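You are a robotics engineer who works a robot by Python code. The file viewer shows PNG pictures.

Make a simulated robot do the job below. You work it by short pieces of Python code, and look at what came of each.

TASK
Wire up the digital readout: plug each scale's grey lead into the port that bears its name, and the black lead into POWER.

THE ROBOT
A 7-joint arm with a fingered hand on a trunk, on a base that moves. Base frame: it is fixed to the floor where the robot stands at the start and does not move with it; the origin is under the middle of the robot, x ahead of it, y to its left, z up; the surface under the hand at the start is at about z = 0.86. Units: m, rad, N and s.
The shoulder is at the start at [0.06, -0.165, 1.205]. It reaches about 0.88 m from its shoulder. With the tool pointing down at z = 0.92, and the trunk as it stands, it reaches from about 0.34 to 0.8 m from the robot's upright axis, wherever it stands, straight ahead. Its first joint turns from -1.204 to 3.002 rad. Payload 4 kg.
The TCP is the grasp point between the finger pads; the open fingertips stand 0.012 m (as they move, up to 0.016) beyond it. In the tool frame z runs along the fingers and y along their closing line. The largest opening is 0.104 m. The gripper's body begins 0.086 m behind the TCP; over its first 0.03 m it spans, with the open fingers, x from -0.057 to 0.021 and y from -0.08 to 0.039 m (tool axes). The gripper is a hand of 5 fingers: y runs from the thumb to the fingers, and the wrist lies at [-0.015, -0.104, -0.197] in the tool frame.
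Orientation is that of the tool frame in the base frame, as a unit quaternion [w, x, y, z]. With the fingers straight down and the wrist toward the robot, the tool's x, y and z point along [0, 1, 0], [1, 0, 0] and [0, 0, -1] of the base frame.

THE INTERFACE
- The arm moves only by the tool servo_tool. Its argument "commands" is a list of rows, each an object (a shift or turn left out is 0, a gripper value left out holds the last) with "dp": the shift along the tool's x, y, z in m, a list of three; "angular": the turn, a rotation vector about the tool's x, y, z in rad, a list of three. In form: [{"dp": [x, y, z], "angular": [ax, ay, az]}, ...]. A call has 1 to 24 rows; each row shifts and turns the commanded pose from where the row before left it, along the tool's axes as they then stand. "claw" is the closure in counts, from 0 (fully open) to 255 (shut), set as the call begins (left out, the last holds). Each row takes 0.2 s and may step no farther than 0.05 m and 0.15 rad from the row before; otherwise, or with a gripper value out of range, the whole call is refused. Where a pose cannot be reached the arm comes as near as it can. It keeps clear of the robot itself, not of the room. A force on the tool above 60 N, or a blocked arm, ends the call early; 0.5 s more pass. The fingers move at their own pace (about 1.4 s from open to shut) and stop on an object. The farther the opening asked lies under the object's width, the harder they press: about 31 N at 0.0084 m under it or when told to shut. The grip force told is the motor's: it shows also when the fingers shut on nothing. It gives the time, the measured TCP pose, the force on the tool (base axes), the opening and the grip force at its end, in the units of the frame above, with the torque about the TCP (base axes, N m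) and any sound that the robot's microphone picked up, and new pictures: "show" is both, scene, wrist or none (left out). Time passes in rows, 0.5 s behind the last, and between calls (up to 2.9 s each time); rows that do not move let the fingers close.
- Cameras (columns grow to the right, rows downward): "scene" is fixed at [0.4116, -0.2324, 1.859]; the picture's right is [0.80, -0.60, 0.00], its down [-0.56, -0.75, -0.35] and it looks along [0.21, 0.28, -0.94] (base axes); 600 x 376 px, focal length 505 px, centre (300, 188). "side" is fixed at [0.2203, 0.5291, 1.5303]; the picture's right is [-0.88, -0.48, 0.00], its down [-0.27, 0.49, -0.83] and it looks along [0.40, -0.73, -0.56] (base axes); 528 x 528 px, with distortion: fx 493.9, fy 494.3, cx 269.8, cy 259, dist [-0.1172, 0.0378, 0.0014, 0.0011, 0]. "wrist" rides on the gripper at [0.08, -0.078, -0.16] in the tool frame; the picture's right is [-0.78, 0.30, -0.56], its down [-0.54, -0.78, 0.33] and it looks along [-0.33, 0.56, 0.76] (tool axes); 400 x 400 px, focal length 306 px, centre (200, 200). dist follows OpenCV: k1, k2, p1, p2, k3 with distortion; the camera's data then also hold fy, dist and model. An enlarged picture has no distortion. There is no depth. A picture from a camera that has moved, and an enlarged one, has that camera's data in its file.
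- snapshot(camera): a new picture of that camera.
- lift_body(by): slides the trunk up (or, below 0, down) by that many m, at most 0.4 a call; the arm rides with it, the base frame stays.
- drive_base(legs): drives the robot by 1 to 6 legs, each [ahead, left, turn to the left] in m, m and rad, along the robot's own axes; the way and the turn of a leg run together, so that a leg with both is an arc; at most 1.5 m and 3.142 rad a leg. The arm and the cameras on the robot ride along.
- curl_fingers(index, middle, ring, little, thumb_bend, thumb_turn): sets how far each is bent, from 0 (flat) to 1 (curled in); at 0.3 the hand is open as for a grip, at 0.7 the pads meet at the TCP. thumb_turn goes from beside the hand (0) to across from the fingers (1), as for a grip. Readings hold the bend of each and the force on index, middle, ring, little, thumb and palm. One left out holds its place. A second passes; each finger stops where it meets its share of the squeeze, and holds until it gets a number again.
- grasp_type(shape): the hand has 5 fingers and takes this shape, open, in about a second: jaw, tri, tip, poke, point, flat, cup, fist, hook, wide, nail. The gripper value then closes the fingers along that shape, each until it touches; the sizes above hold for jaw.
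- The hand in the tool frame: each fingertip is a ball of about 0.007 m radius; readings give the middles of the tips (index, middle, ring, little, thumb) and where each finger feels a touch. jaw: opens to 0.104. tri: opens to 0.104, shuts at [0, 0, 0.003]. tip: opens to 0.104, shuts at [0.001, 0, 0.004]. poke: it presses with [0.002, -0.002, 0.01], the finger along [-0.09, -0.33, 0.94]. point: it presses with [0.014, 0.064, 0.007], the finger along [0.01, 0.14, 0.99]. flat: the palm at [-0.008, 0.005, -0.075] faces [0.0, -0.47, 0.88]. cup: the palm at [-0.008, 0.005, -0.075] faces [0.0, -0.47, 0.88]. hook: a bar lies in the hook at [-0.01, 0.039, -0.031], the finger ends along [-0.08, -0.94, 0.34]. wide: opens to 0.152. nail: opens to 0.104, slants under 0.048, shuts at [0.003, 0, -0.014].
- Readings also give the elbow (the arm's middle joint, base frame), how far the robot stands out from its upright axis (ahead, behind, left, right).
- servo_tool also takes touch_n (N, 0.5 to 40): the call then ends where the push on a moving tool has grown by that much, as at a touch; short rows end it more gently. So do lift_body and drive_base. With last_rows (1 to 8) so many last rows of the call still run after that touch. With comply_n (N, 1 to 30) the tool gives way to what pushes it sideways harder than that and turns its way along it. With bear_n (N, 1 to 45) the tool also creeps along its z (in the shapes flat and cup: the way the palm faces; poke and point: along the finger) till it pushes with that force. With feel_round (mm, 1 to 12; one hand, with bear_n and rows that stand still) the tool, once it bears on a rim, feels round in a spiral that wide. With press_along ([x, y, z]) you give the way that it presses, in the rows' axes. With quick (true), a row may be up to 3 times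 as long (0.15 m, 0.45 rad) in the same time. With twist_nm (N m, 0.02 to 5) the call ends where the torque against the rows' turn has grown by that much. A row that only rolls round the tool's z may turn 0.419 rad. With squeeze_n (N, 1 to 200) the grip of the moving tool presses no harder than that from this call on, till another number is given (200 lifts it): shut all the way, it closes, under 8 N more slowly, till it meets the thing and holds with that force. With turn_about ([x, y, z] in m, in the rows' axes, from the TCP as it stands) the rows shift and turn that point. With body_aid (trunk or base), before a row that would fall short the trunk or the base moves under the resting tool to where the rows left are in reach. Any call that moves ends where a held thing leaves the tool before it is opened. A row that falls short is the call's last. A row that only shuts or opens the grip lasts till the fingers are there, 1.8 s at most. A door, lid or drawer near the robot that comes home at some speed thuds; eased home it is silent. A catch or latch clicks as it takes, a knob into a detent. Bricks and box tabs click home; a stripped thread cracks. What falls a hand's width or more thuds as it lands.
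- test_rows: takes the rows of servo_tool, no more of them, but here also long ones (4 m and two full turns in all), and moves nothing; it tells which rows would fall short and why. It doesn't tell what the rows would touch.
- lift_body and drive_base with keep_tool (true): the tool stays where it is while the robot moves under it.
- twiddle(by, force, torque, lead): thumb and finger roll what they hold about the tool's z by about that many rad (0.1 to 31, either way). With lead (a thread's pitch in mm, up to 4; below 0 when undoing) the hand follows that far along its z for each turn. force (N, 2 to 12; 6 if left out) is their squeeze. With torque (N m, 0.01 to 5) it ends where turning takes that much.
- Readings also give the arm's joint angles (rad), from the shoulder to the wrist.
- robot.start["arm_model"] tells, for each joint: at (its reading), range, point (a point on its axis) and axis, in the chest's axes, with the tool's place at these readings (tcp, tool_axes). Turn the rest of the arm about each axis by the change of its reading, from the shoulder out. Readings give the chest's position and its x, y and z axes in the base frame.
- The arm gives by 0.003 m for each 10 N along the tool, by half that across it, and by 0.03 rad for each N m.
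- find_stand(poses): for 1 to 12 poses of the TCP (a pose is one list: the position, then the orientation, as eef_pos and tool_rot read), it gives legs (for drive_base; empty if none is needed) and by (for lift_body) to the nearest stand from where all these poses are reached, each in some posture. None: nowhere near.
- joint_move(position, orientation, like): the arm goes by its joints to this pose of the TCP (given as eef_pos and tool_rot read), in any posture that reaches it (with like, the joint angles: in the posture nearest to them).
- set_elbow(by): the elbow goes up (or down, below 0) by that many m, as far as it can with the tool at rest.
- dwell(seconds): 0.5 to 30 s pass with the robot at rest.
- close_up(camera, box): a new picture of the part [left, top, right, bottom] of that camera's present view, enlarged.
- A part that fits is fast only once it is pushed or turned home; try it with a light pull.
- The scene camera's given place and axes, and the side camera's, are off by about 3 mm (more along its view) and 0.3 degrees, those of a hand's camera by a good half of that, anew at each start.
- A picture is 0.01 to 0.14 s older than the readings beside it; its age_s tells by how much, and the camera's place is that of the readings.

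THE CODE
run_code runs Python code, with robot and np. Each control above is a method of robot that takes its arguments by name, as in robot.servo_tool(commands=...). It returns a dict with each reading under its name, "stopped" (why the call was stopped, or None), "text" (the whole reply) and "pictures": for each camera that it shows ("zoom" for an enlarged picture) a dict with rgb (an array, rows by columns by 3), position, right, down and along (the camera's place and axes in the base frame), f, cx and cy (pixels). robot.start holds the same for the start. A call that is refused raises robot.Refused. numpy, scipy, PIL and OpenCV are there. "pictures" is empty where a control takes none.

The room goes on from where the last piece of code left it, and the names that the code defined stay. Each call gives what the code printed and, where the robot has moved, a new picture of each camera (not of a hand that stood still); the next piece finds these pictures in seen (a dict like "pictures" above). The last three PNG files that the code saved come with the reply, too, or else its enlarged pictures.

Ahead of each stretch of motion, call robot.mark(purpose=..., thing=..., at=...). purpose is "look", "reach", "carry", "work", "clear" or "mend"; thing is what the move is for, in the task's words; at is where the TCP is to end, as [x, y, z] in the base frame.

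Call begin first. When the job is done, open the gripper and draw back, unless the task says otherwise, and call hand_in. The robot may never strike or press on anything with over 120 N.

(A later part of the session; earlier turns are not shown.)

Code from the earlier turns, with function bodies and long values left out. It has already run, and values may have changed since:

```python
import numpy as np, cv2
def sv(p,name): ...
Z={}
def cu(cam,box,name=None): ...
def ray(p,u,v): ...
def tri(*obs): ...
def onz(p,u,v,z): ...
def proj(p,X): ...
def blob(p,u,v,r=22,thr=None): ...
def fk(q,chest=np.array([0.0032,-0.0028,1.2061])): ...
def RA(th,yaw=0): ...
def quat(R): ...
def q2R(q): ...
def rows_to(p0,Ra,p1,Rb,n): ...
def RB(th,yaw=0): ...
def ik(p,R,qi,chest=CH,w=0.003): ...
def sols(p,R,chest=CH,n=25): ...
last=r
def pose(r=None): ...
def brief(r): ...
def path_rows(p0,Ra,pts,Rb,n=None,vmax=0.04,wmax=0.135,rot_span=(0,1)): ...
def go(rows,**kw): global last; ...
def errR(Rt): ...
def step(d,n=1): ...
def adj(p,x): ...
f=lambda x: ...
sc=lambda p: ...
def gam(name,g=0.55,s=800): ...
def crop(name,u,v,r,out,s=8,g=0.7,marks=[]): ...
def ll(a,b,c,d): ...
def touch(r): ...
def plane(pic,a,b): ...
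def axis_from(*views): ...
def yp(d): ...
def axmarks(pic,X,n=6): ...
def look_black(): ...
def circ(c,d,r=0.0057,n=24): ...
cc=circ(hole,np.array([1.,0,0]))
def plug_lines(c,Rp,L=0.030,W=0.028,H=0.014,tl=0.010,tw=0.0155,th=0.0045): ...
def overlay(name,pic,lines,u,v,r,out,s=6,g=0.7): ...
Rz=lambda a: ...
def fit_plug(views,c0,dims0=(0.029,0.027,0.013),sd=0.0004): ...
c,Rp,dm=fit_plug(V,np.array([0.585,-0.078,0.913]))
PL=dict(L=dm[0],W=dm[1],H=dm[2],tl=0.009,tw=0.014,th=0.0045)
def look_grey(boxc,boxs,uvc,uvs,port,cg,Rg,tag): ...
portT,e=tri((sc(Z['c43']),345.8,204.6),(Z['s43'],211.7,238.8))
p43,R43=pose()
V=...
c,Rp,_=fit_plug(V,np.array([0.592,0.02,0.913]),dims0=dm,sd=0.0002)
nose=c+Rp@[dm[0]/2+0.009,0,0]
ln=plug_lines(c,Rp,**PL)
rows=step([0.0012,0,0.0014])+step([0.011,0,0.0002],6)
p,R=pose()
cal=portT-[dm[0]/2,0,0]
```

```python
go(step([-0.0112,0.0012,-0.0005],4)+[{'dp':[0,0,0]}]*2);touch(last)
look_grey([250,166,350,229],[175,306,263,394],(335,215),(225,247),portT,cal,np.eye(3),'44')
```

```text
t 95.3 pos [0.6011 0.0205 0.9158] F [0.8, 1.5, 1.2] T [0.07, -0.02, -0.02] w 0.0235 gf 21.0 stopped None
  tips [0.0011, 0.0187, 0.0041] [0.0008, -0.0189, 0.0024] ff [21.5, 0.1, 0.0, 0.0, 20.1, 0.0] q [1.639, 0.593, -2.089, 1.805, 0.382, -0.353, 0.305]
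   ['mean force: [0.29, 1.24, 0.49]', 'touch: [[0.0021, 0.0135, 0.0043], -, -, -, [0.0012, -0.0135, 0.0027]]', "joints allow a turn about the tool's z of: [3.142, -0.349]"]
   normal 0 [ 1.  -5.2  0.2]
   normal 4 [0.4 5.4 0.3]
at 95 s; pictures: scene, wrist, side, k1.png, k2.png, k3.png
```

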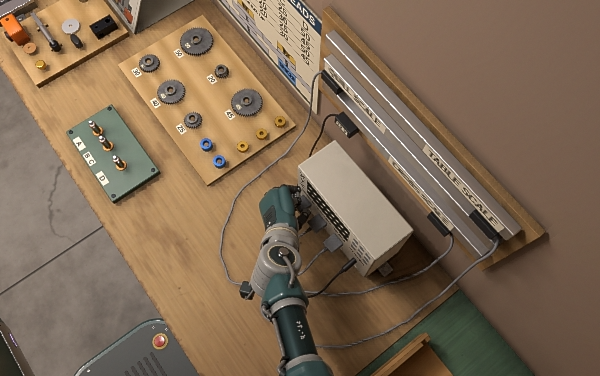

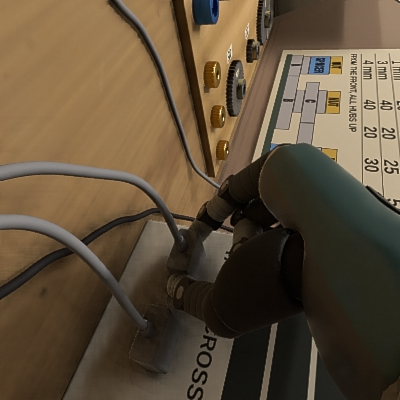

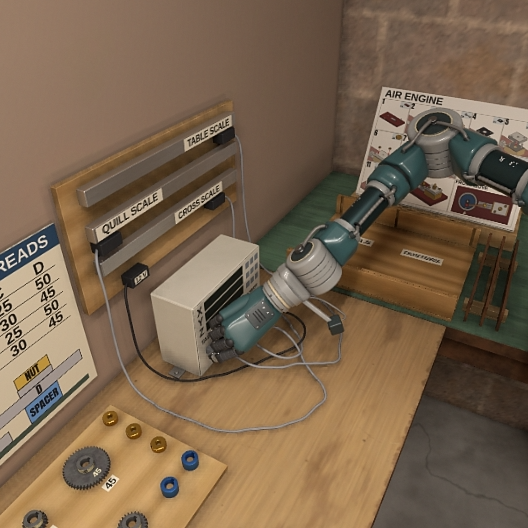

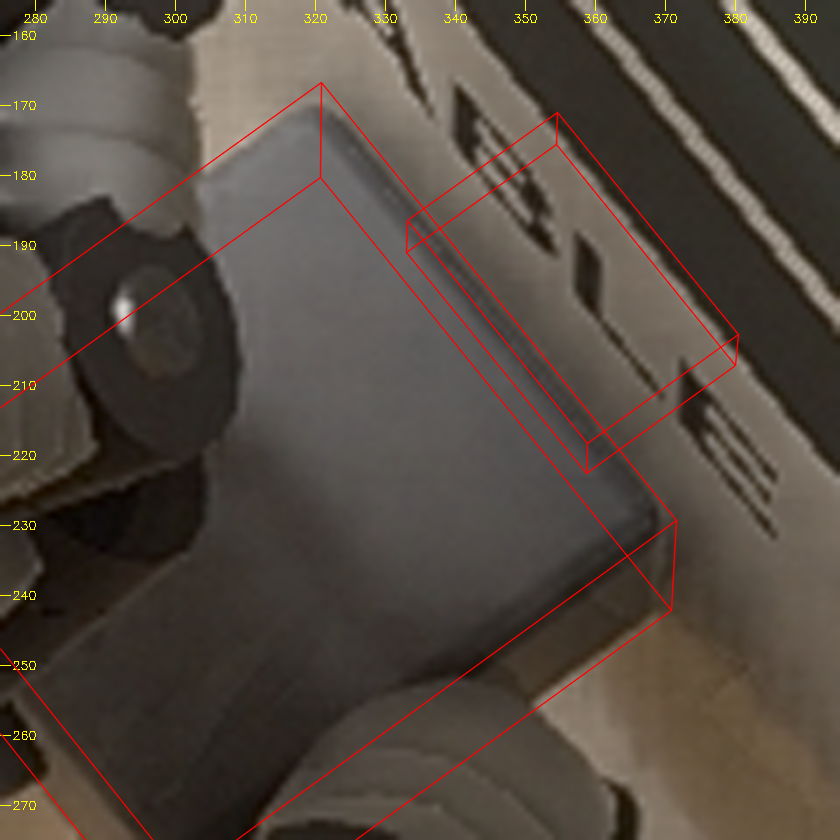

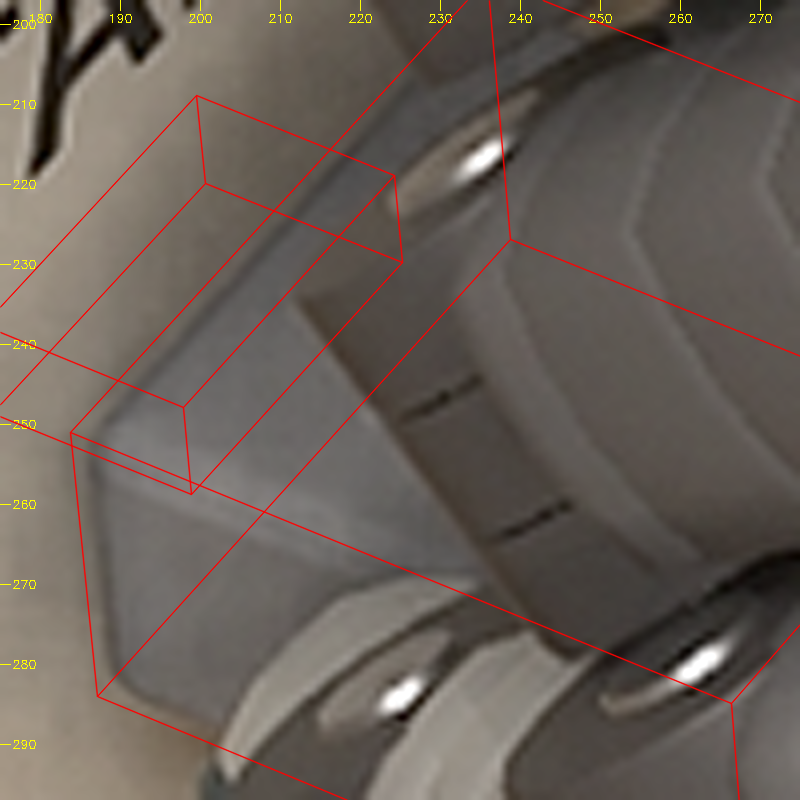

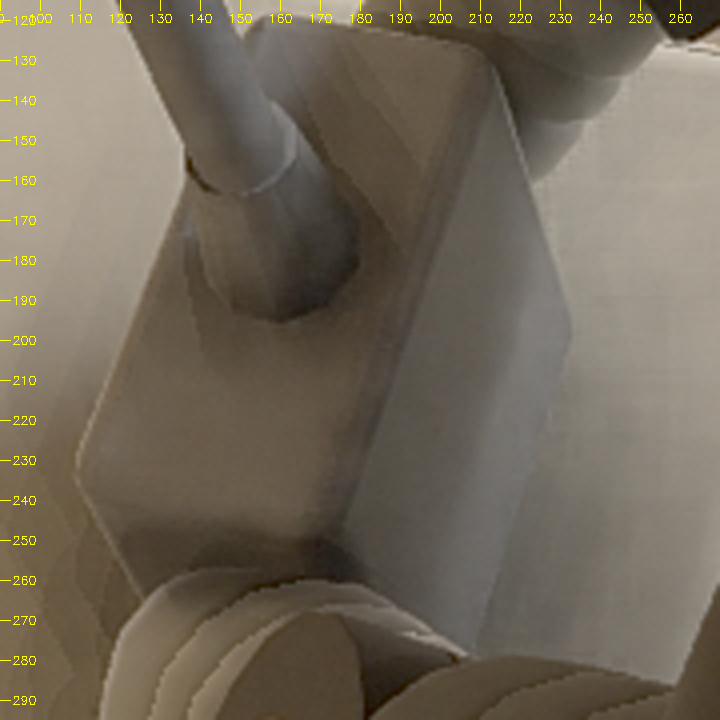

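```python
go(step([-0.003,0.0005,0])+[{'dp':[0,0,0]}]*2);touch(last)
look_grey([250,166,350,229],[175,306,263,394],(335,215),(225,247),portT,cal,np.eye(3),'44')
```

```text
t 96.0 pos [0.5997 0.0207 0.915 ] F [5.5, -0.1, -2.1] T [0.04, 0.0, -0.09] w 0.0235 gf 21.0 stopped None
  tips [0.0011, 0.0187, 0.0041] [0.0002, -0.0184, 0.003] ff [19.8, 0.0, 0.0, 0.0, 20.0, 0.0] q [1.637, 0.597, -2.084, 1.815, 0.379, -0.365, 0.307]
   ['mean force: [4.82, -0.17, -1.19]', 'touch: [[0.0022, 0.0138, 0.004], -, -, -, [0.0002, -0.0134, 0.0024]]', "joints allow a turn about the tool's z of: [3.142, -0.349]"]
   normal 0 [ 1.1 -4.9 -0.1]
   normal 4 [ 0.   5.  -0.6]
at 96 s; pictures: scene, wrist, side, k1.png, k2.png, k3.png
```

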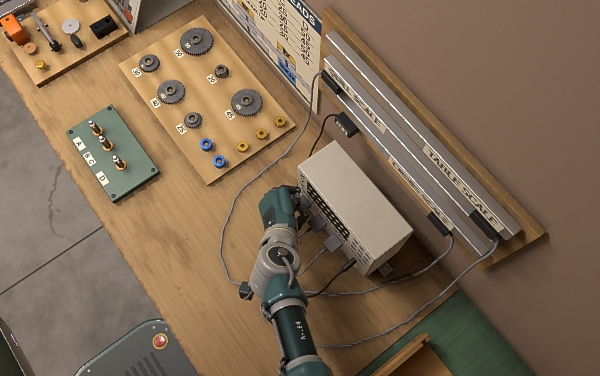

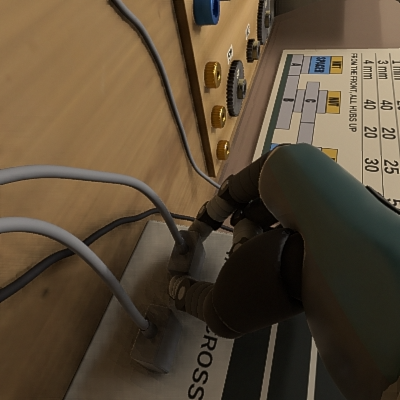

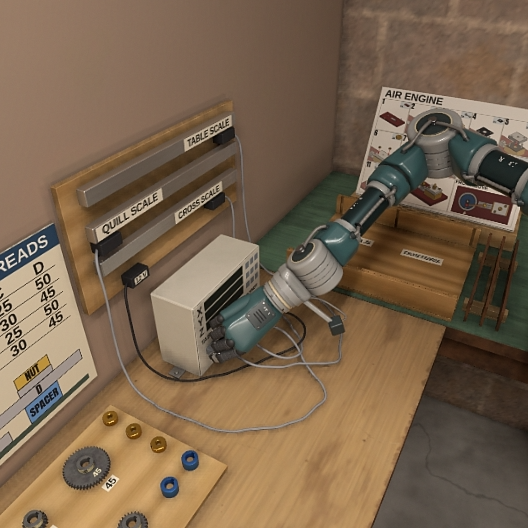

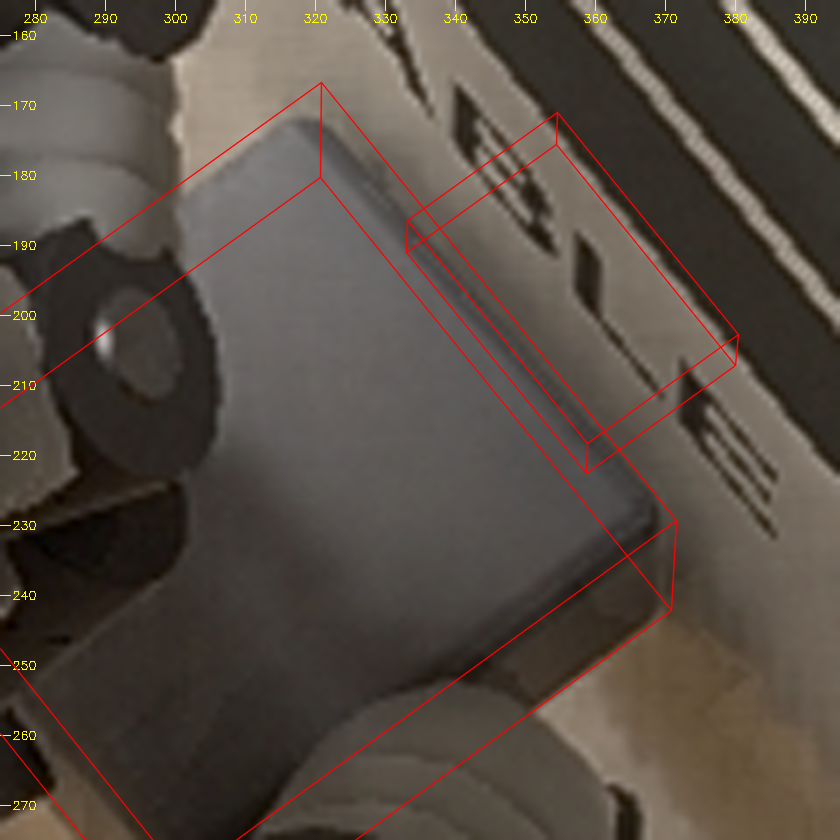

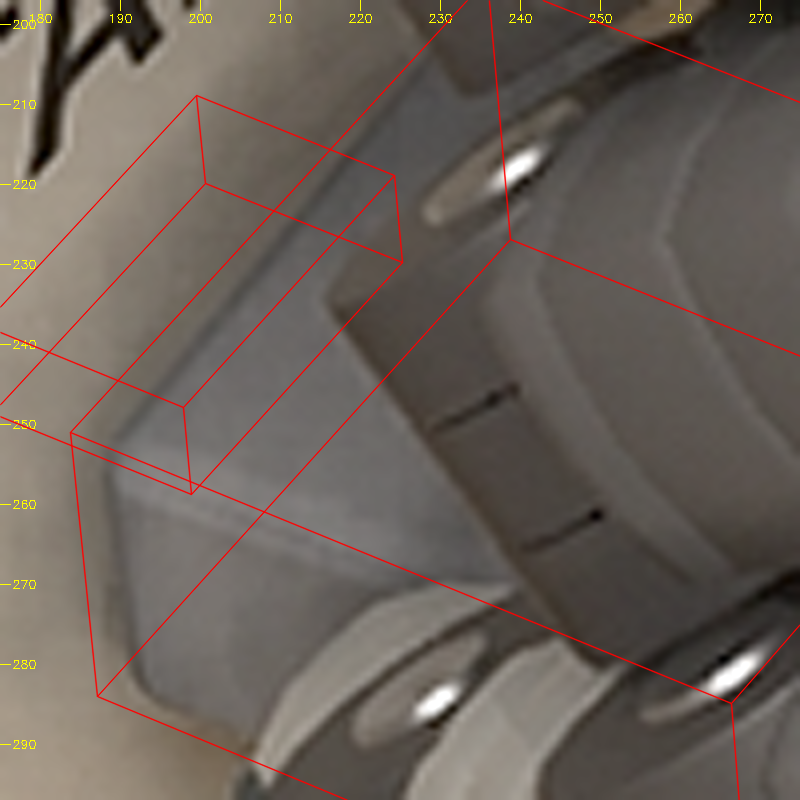

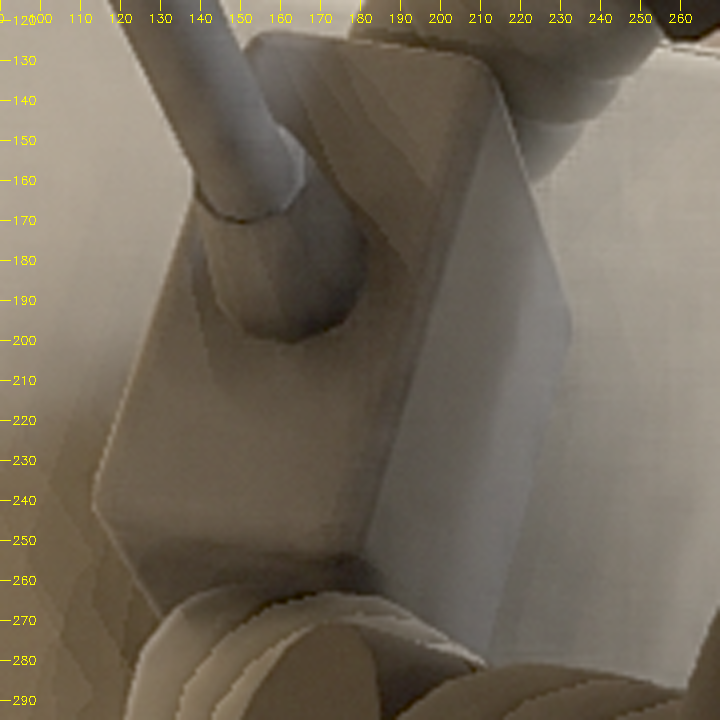

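```python
go(step([0.0048,-0.0005,0],2))
robot.mark(purpose='clear',thing='TABLE scale plug',at=[0.47,0.0,1.06])
go(step([-0.0015,0.0005,0.0005])+[{'dp':[0,0,0]}]*2,claw=176)
if last['gripper_width']>0.029 and max(last['finger forces'])<0.5:
    p,R=pose()
    rows=path_rows(p,R,[p+[-0.012,0.003,0.05],[0.53,0.015,1.02],[0.49,0.0,1.05]],RB(35,0),vmax=0.035,rot_span=(0.4,1))
    t=robot.test_rows(commands=rows)['text'];print(len(rows),t)
    if t.startswith('every'): go(rows,claw=150)
cu('side',[190,275,290,375],'sF');cu('scene',[270,185,390,290],'cF');gam('sF',g=.8,s=900);gam('cF',g=.8,s=1000)
```

```text
t 96.8 pos [0.6011 0.0206 0.9143] F [-0.8, -0.8, -1.1] T [0.01, -0.04, -0.11] w 0.0235 gf 21.7 stopped None
  tips [0.0011, 0.0187, 0.0041] [0.0002, -0.0184, 0.003] ff [20.1, 0.1, 0.1, 0.0, 20.5, 0.1] q [1.641, 0.592, -2.091, 1.805, 0.387, -0.353, 0.304]
   ['touch: [[0.0022, 0.0143, 0.0036], -, -, -, [-0.0003, -0.0134, 0.003]]', "joints allow a turn about the tool's z of: [3.142, -0.349]"]
t 97.9 pos [0.6004 0.0213 0.9165] F [0.0, 0.0, -0.2] T [-0.03, 0.02, -0.02] w 0.0324 gf 0.0 stopped None
  tips [0.0036, 0.021, 0.0044] [0.0007, -0.0223, 0.0031] ff [0.0, 0.0, 0.0, 0.0, 0.0, 0.0] q [1.644, 0.592, -2.091, 1.808, 0.389, -0.353, 0.302]
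   ['mean force: [-0.1, -0.19, -0.14]', "joints allow a turn about the tool's z of: [3.142, -0.349]"]
8 every row is in reach
fingertips at the last pose, as now bent (base frame): [[0.488, 0.021, 1.044], [0.461, -0.002, 1.101], [0.471, -0.005, 1.118], [0.478, -0.005, 1.128], [0.49, -0.023, 1.047]]
t 100.0 pos [0.4896 0.0011 1.05  ] F [-0.1, 0.0, -0.5] T [-0.02, 0.0, -0.01] w 0.0434 gf 0.0 stopped None
  tips [-0.0001, 0.0283, 0.0036] [-0.0004, -0.0298, 0.0036] ff [0.0, 0.0, 0.0, 0.1, 0.0, 0.0] q [2.271, 0.668, -2.328, 2.215, 0.998, -0.337, 0.206]
   ["joints allow a turn about the tool's z of: [1.745, 0.0]"]
at 100 s; pictures: scene, wrist, side, sF.png, cF.png
```

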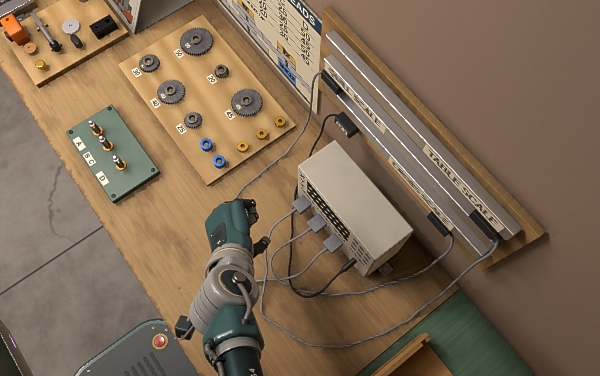

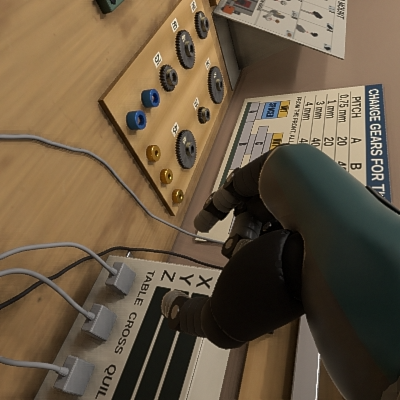

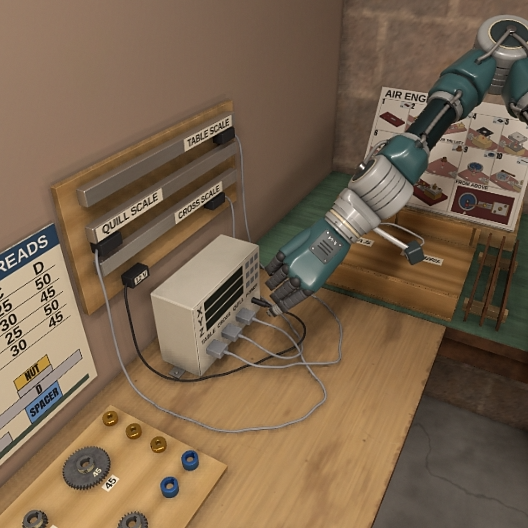

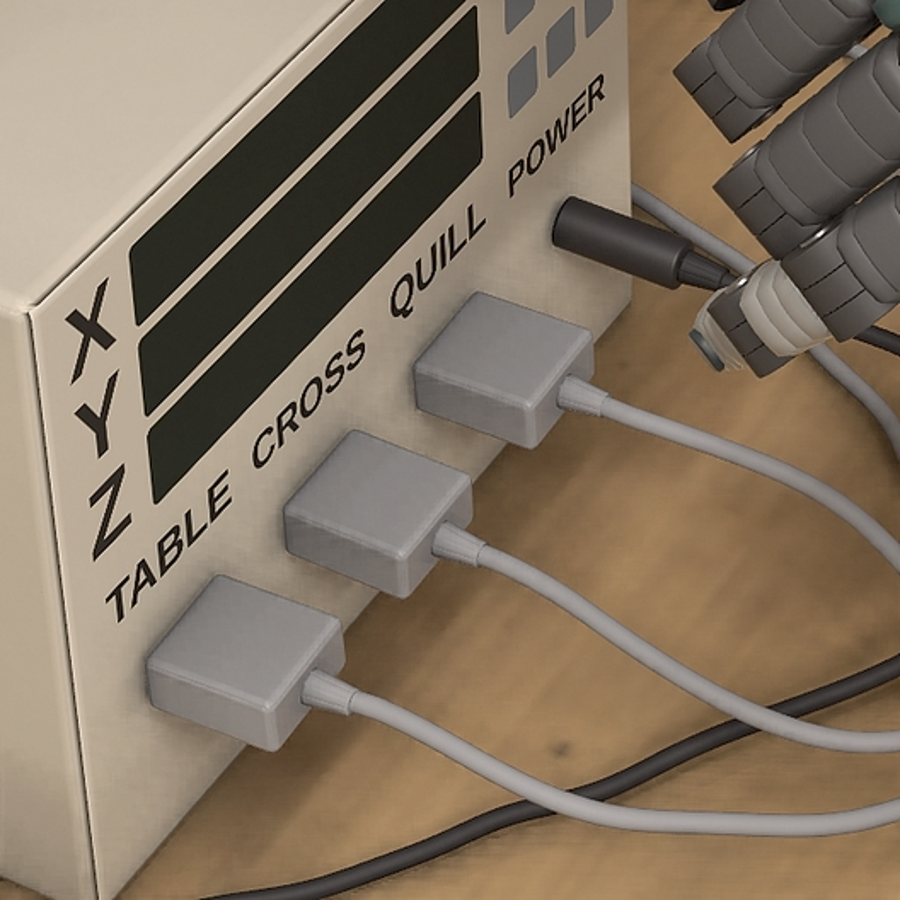

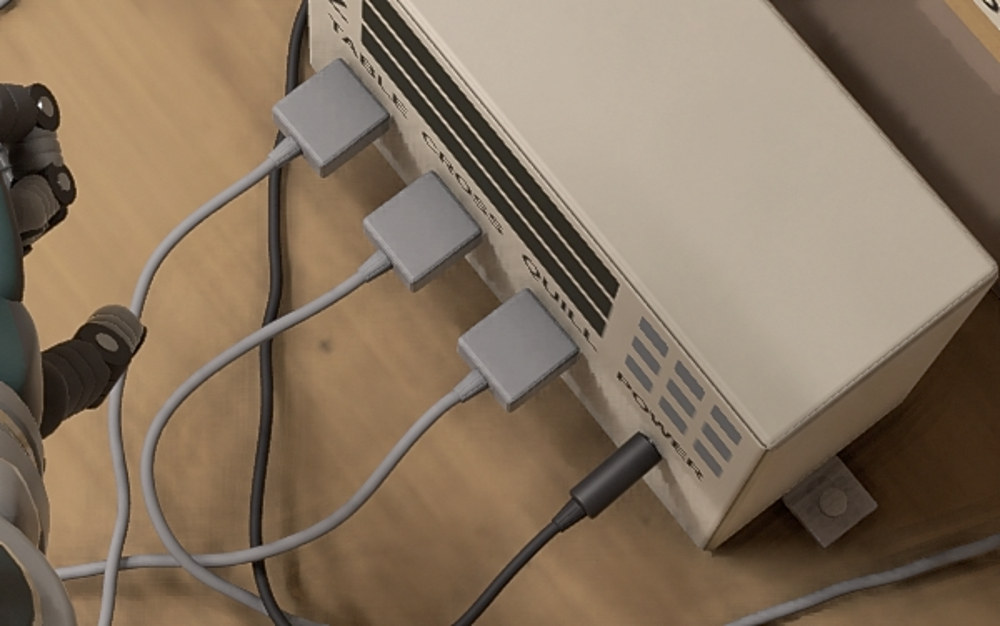

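```python
cu('side',[215,265,303,353],'sG');cu('scene',[300,222,400,285],'cG')
crop('sG',260,220,60,'k1',s=6,marks=[proj(Z['sG'],x) for x in cc]);crop('cG',315,238,50,'k2',s=7,marks=[proj(sc(Z['cG']),x) for x in cc])
cu('scene',[230,60,530,360],'cH');gam('cH',g=.8,s=1100)
```

```text
at 100 s; pictures: k1.png, k2.png, cH.png
```

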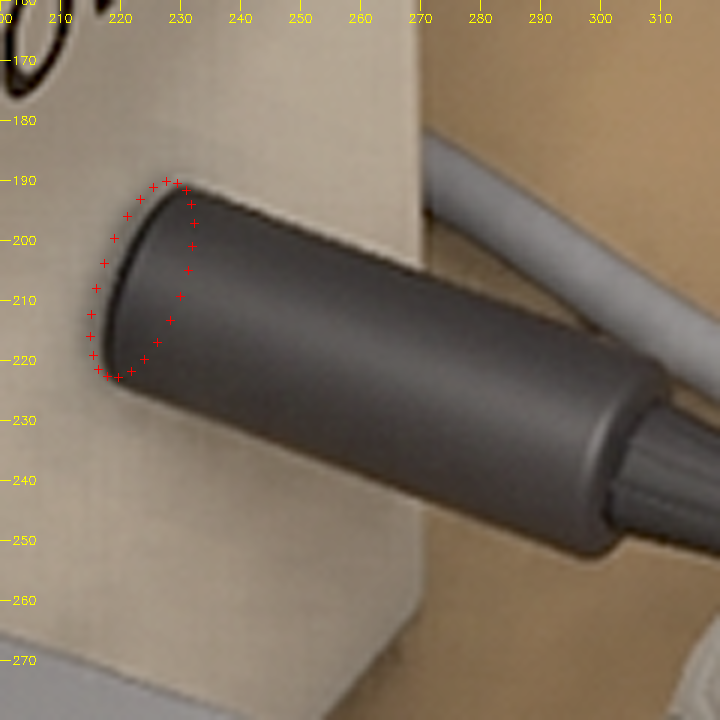

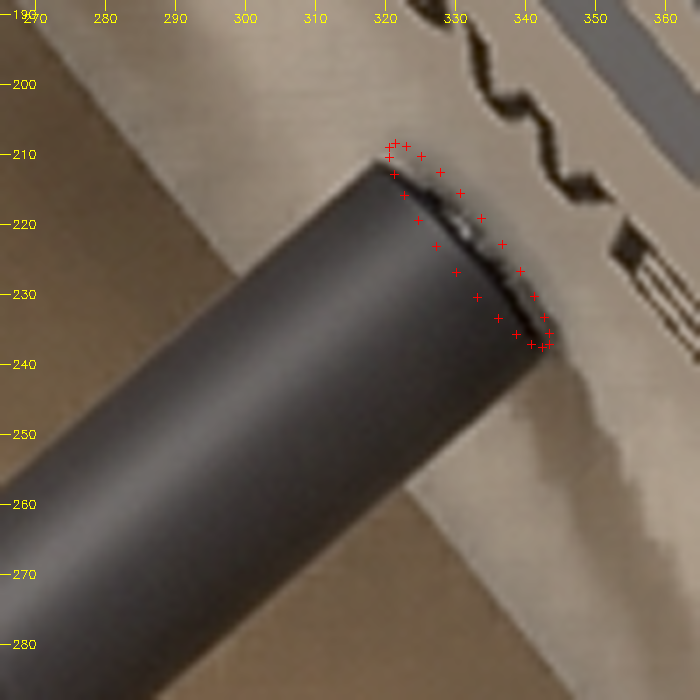

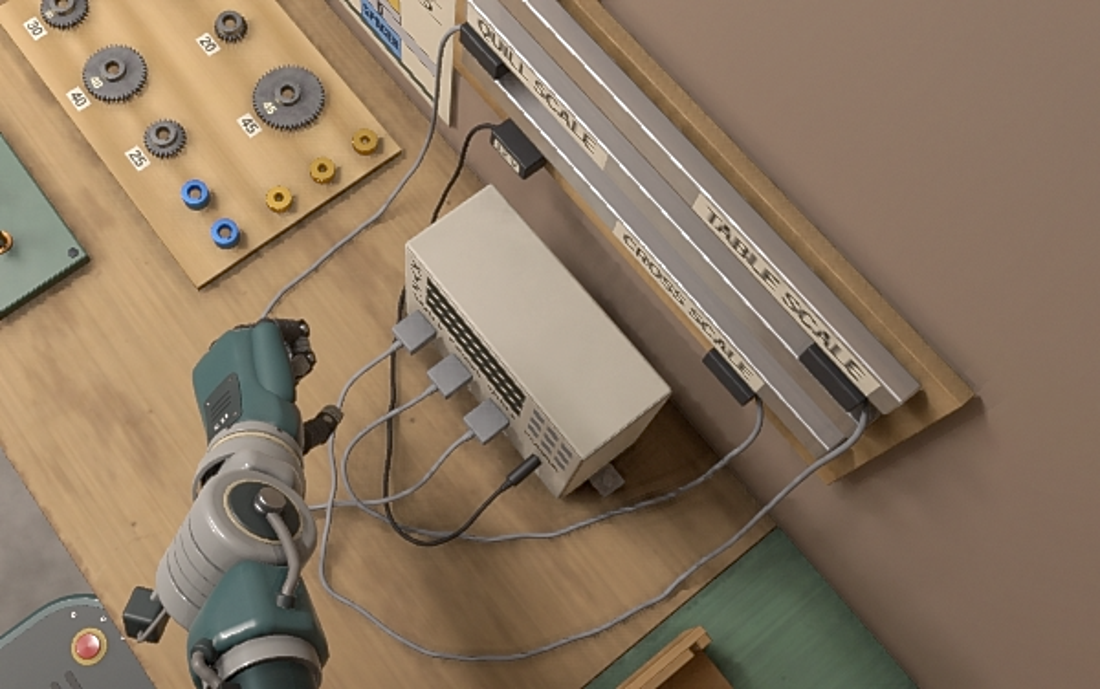

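```python
p,R=pose()
Rt=RB(48,1.0)
tgtB=np.array([0.5945,-0.1280,0.9120])
rows=path_rows(p,R,[[0.54,-0.11,1.02],tgtB+[-0.008,0,0.06],tgtB],Rt,vmax=0.03,rot_span=(0.0,0.75))
t=robot.test_rows(commands=rows)['text'];print(len(rows),t)
if t.startswith('every'):
    robot.mark(purpose='mend',thing='black lead into POWER',at=tgtB.tolist())
    go(rows,claw=190);print(errR(Rt))
cu('wrist',[140,200,250,310],'wb20');crop('wb20',190,215,130,'k1',s=3,g=.55);cu('scene',[300,222,400,285],'cb20');crop('cb20',290,260,80,'k2',s=5)
```

```text
12 every row is in reach
fingertips at the last pose, as now bent (base frame): [[0.595, -0.102, 0.909], [0.562, -0.135, 0.95], [0.568, -0.137, 0.967], [0.571, -0.138, 0.981], [0.595, -0.16, 0.91]]
t 103.1 pos [ 0.5943 -0.1314  0.9128] F [-0.4, 0.1, -0.2] T [0.0, 0.02, 0.03] w 0.0268 gf 0.0 stopped None
  tips [0.0005, 0.0198, 0.0046] [-0.0006, -0.0211, 0.0029] ff [0.0, 0.1, 0.0, 0.0, 0.0, 0.0] q [1.604, 1.004, -2.065, 1.857, 0.962, -0.136, -0.555]
   ["joints allow a turn about the tool's z of: [0.0, -0.175]"]
[-0.1758  0.0968 -0.3254]
at 103 s; pictures: scene, wrist, side, k1.png, cb20.png, k2.png
```

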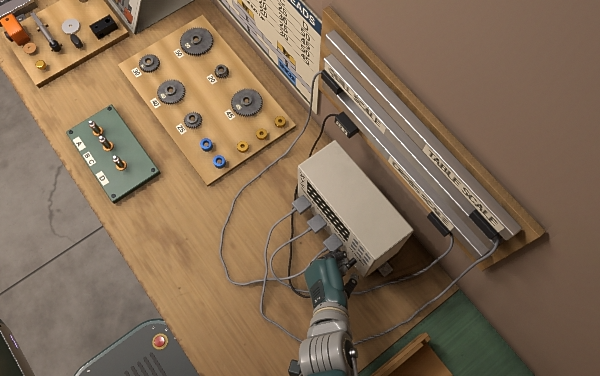

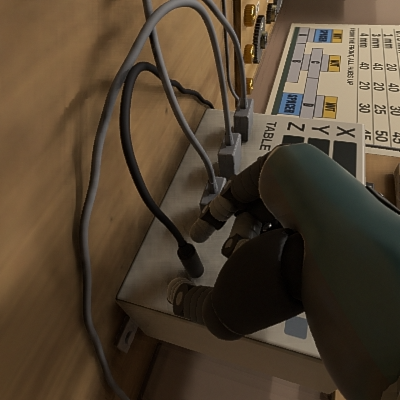

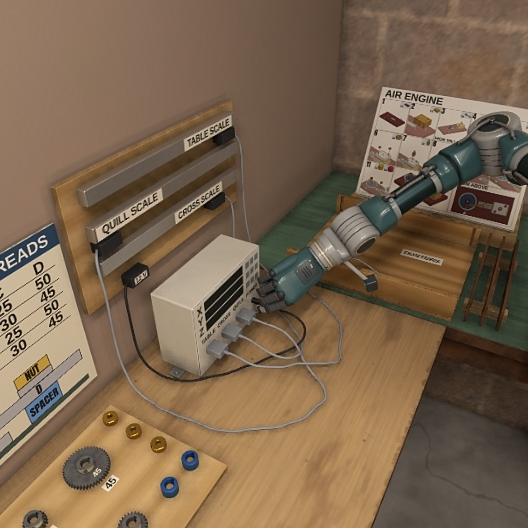

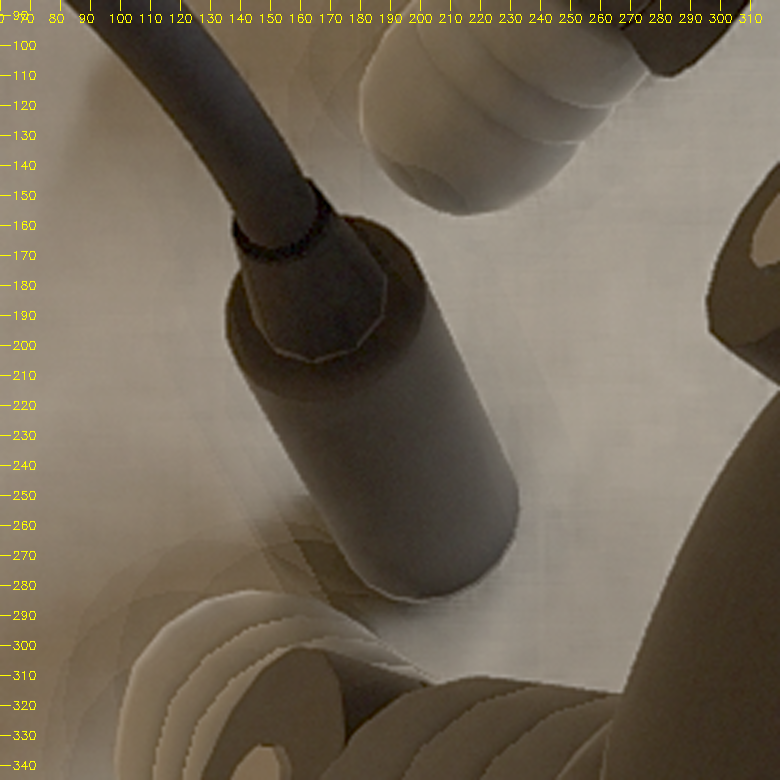

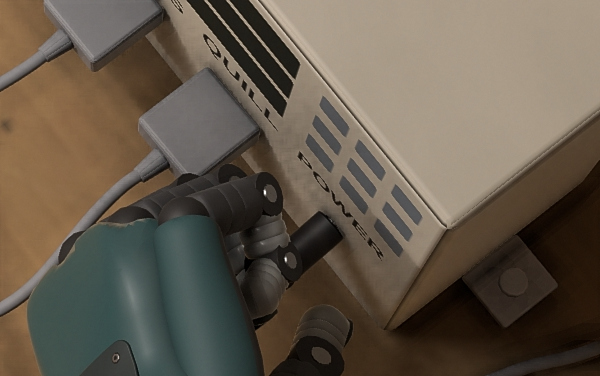

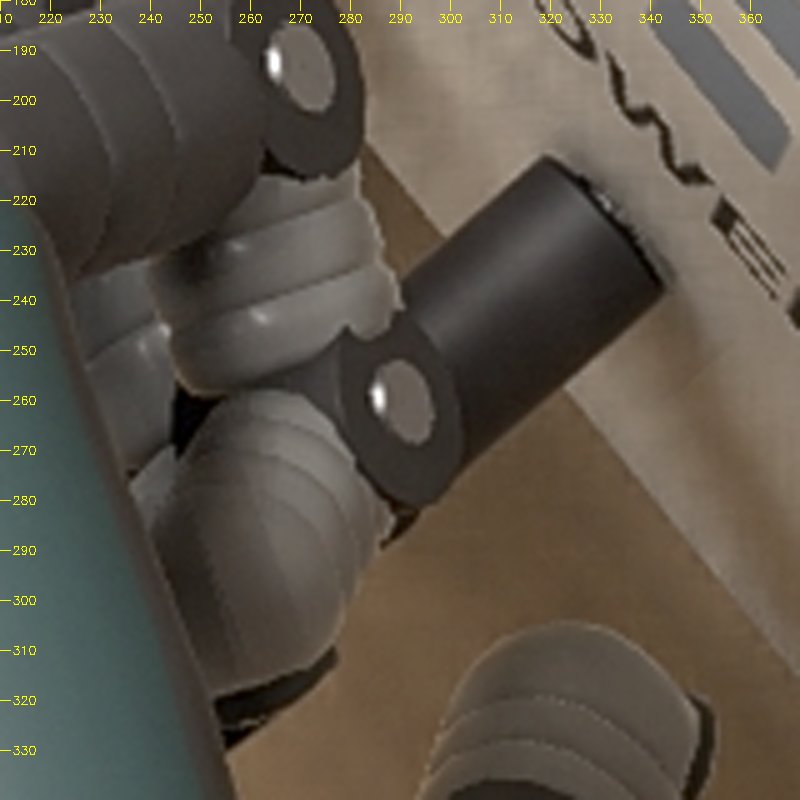

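```python
go(step([0.0015,0.003,-0.0002],2),claw=200)
cu('wrist',[140,200,250,310],'wb20');crop('wb20',190,215,130,'k3',s=3,g=.55)
go([{'dp':[0,0,0]}]*5,claw=255,squeeze_n=7);touch(last)
cu('wrist',[140,200,250,310],'wb21');crop('wb21',190,215,130,'k1',s=3,g=.55);cu('scene',[300,222,400,285],'cb21');crop('cb21',310,250,60,'k2',s=6,marks=[proj(sc(Z['cb21']),x) for x in cc])
```

```text
t 104.0 pos [ 0.5952 -0.1284  0.9117] F [-0.4, -0.1, 0.4] T [0.0, -0.03, 0.02] w 0.0219 gf 0.1 stopped None
  tips [0.0003, 0.0171, 0.0041] [0.0001, -0.0182, 0.0029] ff [0.0, 0.0, 0.1, 0.0, 0.0, 0.1] q [1.583, 0.997, -2.039, 1.855, 0.948, -0.148, -0.545]
   ["joints allow a turn about the tool's z of: [1.92, -0.175]"]
t 105.9 pos [ 0.5952 -0.1289  0.9118] F [0.6, -0.4, 0.7] T [0.0, 0.0, -0.01] w 0.0071 gf 7.0 stopped None
  tips [0.0007, 0.01, 0.0041] [0.0007, -0.0122, 0.0032] ff [5.5, 0.0, 0.1, 0.1, 6.6, 0.0] q [1.583, 0.997, -2.039, 1.855, 0.948, -0.148, -0.545]
   ['mean force: [0.05, -0.35, 0.52]', 'touch: [[0.0004, 0.0051, 0.0033], -, -, -, [-0.0001, -0.0057, 0.0025]]', "joints allow a turn about the tool's z of: [1.92, -0.175]"]
   normal 0 [-0.3 -4.9 -0.8]
   normal 4 [-0.8  6.5 -0.7]
at 106 s; pictures: scene, wrist, side, k1.png, cb21.png, k2.png
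```

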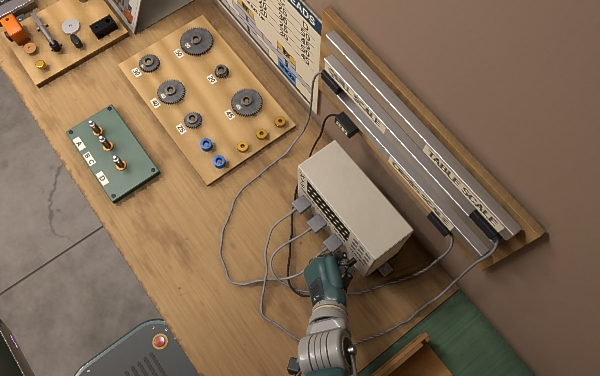

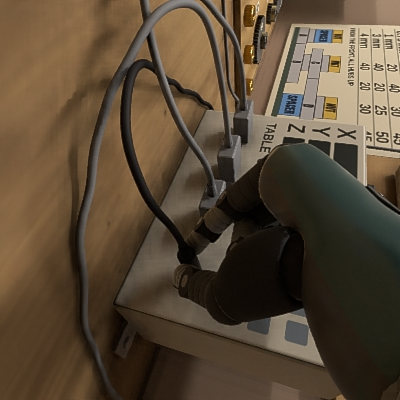

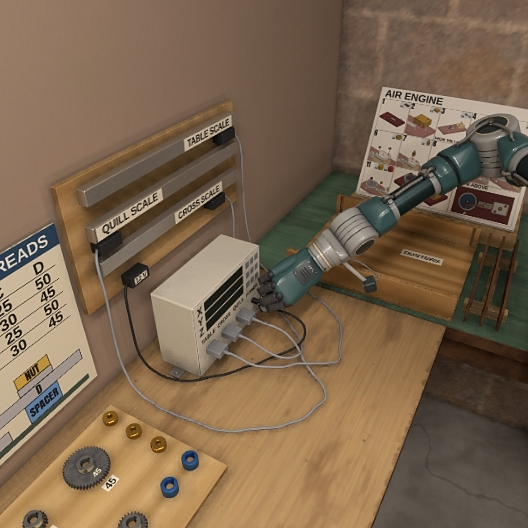

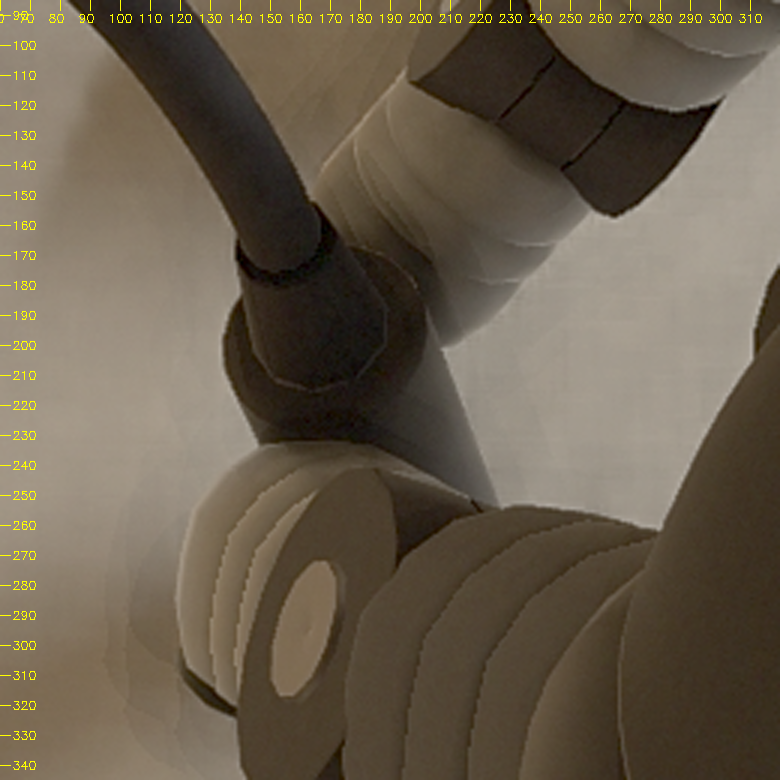

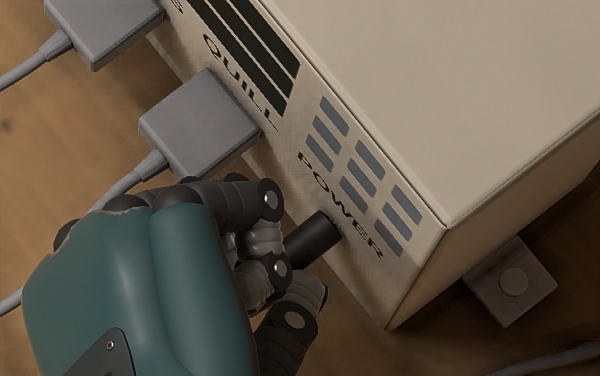

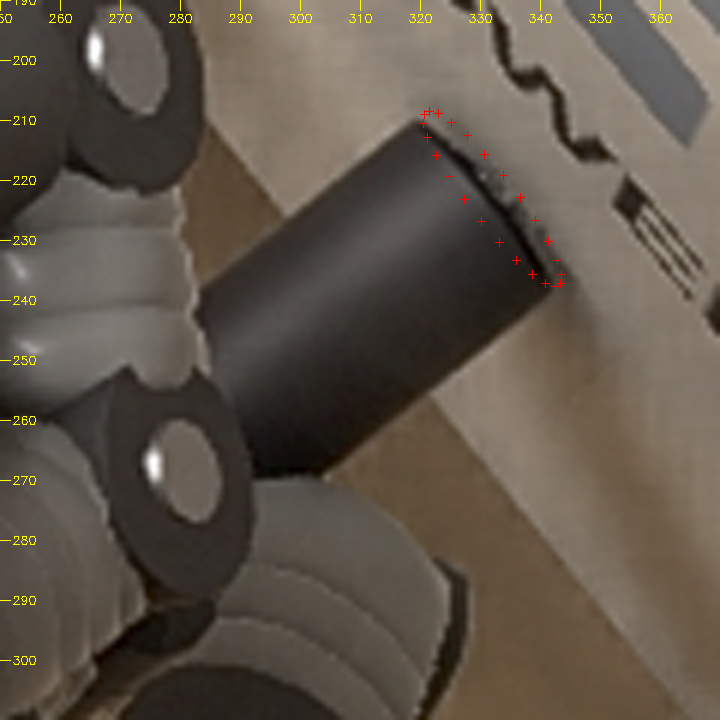

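```python
robot.mark(purpose='work',thing='black lead into POWER',at=[0.597,-0.129,0.914])
go(step([0.002,0,0.002],2)+step([0.006,-0.0006,0.0004],4),claw=255,squeeze_n=13,touch_n=11);touch(last)
look_black();crop('c15',320,235,40,'k1',s=9,marks=[proj(sc(Z['c15']),x) for x in cc]);crop('sb15',240,215,40,'k2',s=9,marks=[proj(Z['sb15'],x) for x in cc]);crop('wb15',190,215,130,'k3',s=3,g=.55)
```

```text
t 107.6 pos [ 0.5966 -0.1265  0.9148] F [-8.8, -0.1, 0.0] T [0.01, 0.04, 0.01] w 0.0076 gf 12.9 stopped None
  tips [0.001, 0.0089, 0.0043] [0.0008, -0.0112, 0.0027] ff [13.1, 0.0, 0.0, 0.0, 13.9, 0.0] q [1.621, 0.981, -2.082, 1.843, 0.984, -0.131, -0.553]
   ['touch: [[0.0017, 0.0043, 0.0045], -, -, -, [0.0006, -0.0062, 0.0038]]', "joints allow a turn about the tool's z of: [0.0, -0.175]"]
   normal 0 [ 0.7 -4.6  0.2]
   normal 4 [-0.2  5.   1.1]
at 108 s; pictures: scene, wrist, side, k1.png, k2.png, k3.png
```

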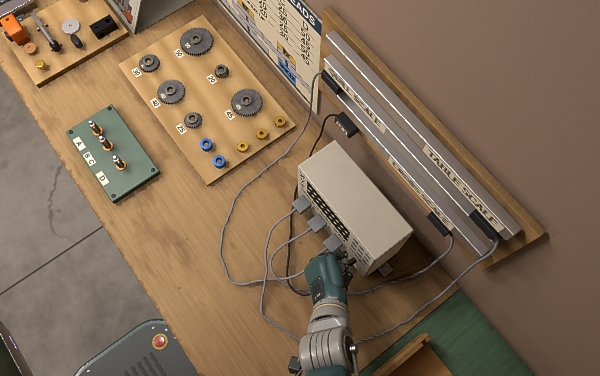

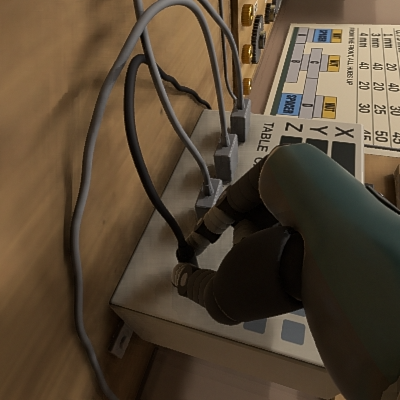

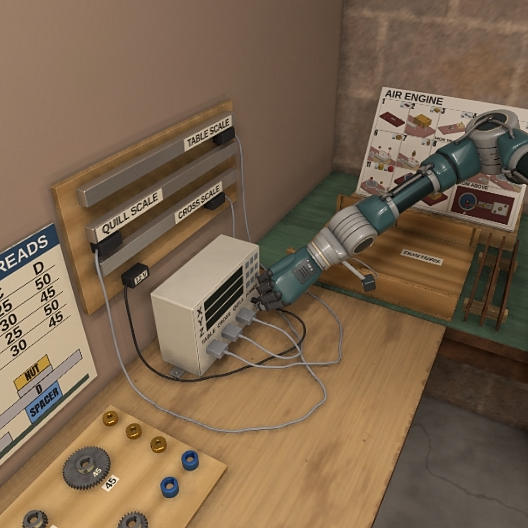

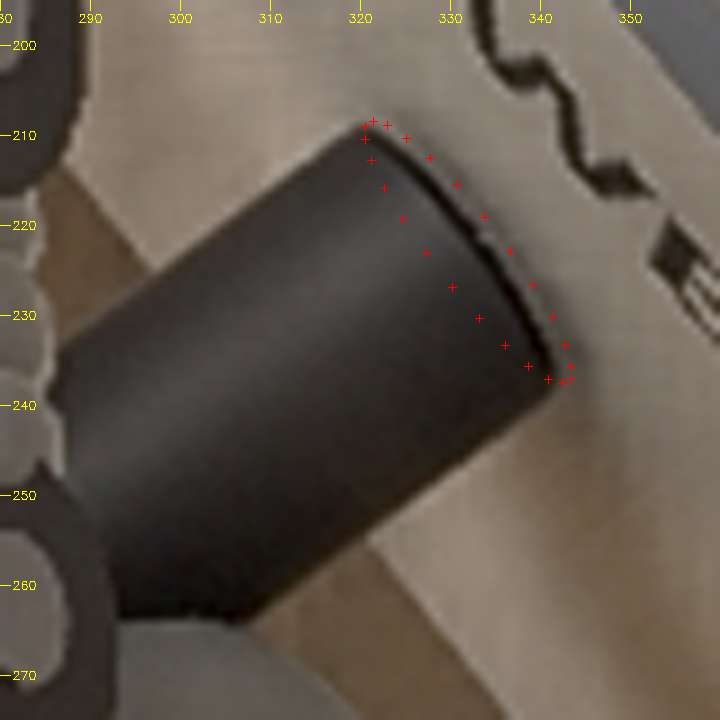

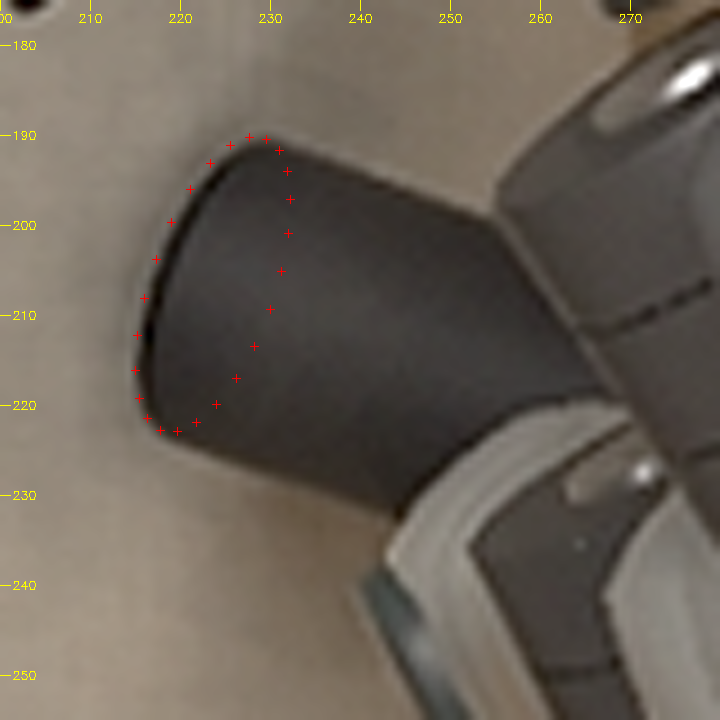

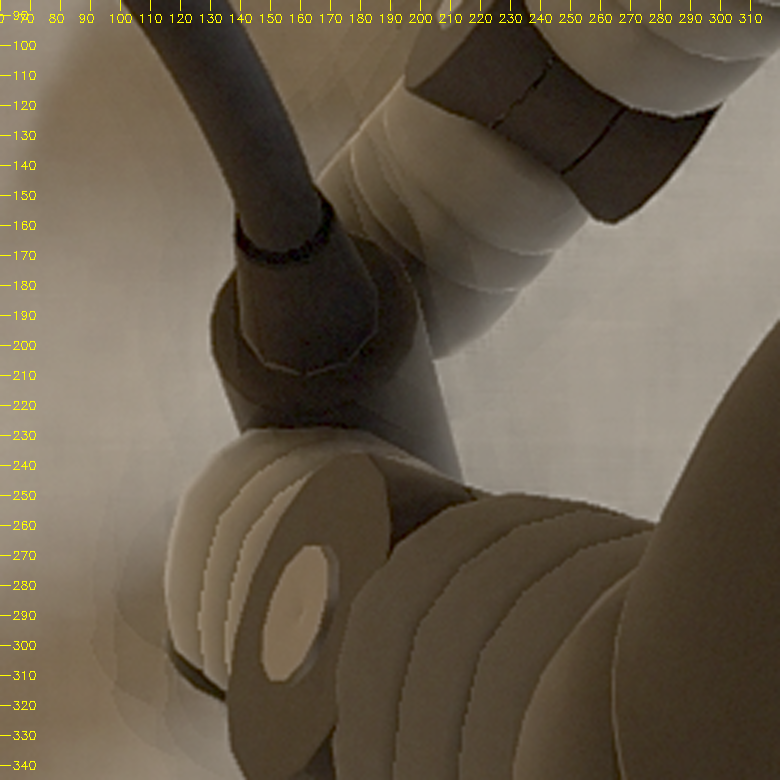

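```python
go(step([-0.0045,-0.0008,0],2),claw=255,squeeze_n=6);touch(last)
robot.mark(purpose='clear',thing='black lead',at=[0.49,-0.11,1.05])
go([{'dp':[0,0,0]}],claw=188)
look_black();crop('c15',320,235,40,'k1',s=9,marks=[proj(sc(Z['c15']),x) for x in cc]);crop('sb15',240,215,40,'k2',s=9,marks=[proj(Z['sb15'],x) for x in cc]);crop('wb15',190,215,130,'k3',s=3,g=.55)
```

```text
t 108.5 pos [ 0.5954 -0.1284  0.9145] F [-2.7, 1.1, -0.1] T [0.0, 0.01, 0.0] w 0.0066 gf 6.5 stopped None
  tips [0.0024, 0.009, 0.0044] [-0.0007, -0.0109, 0.0031] ff [7.0, 0.0, 0.0, 0.0, 6.4, 0.0] q [1.611, 0.991, -2.065, 1.852, 0.969, -0.14, -0.552]
   ['touch: [[0.0017, 0.0059, 0.0044], -, -, -, [0.0016, -0.0062, 0.0042]]', "joints allow a turn about the tool's z of: [0.0, -0.175]"]
   normal 0 [-0.7 -3.1  0. ]
   normal 4 [2.3 4.7 1.1]
t 110.2 pos [ 0.5964 -0.1292  0.9154] F [-0.7, -0.6, 0.8] T [-0.01, 0.0, 0.01] w 0.0261 gf 0.0 stopped None
  tips [0.001, 0.0213, 0.0036] [0.0, -0.0219, 0.0032] ff [0.0, 0.0, 0.1, 0.1, 0.1, 0.1] q [1.609, 0.993, -2.065, 1.852, 0.969, -0.138, -0.552]
   ['mean force: [-0.63, 0.26, -0.13]', "joints allow a turn about the tool's z of: [0.0, -0.175]"]
at 110 s; pictures: scene, wrist, side, k1.png, k2.png, k3.png
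```

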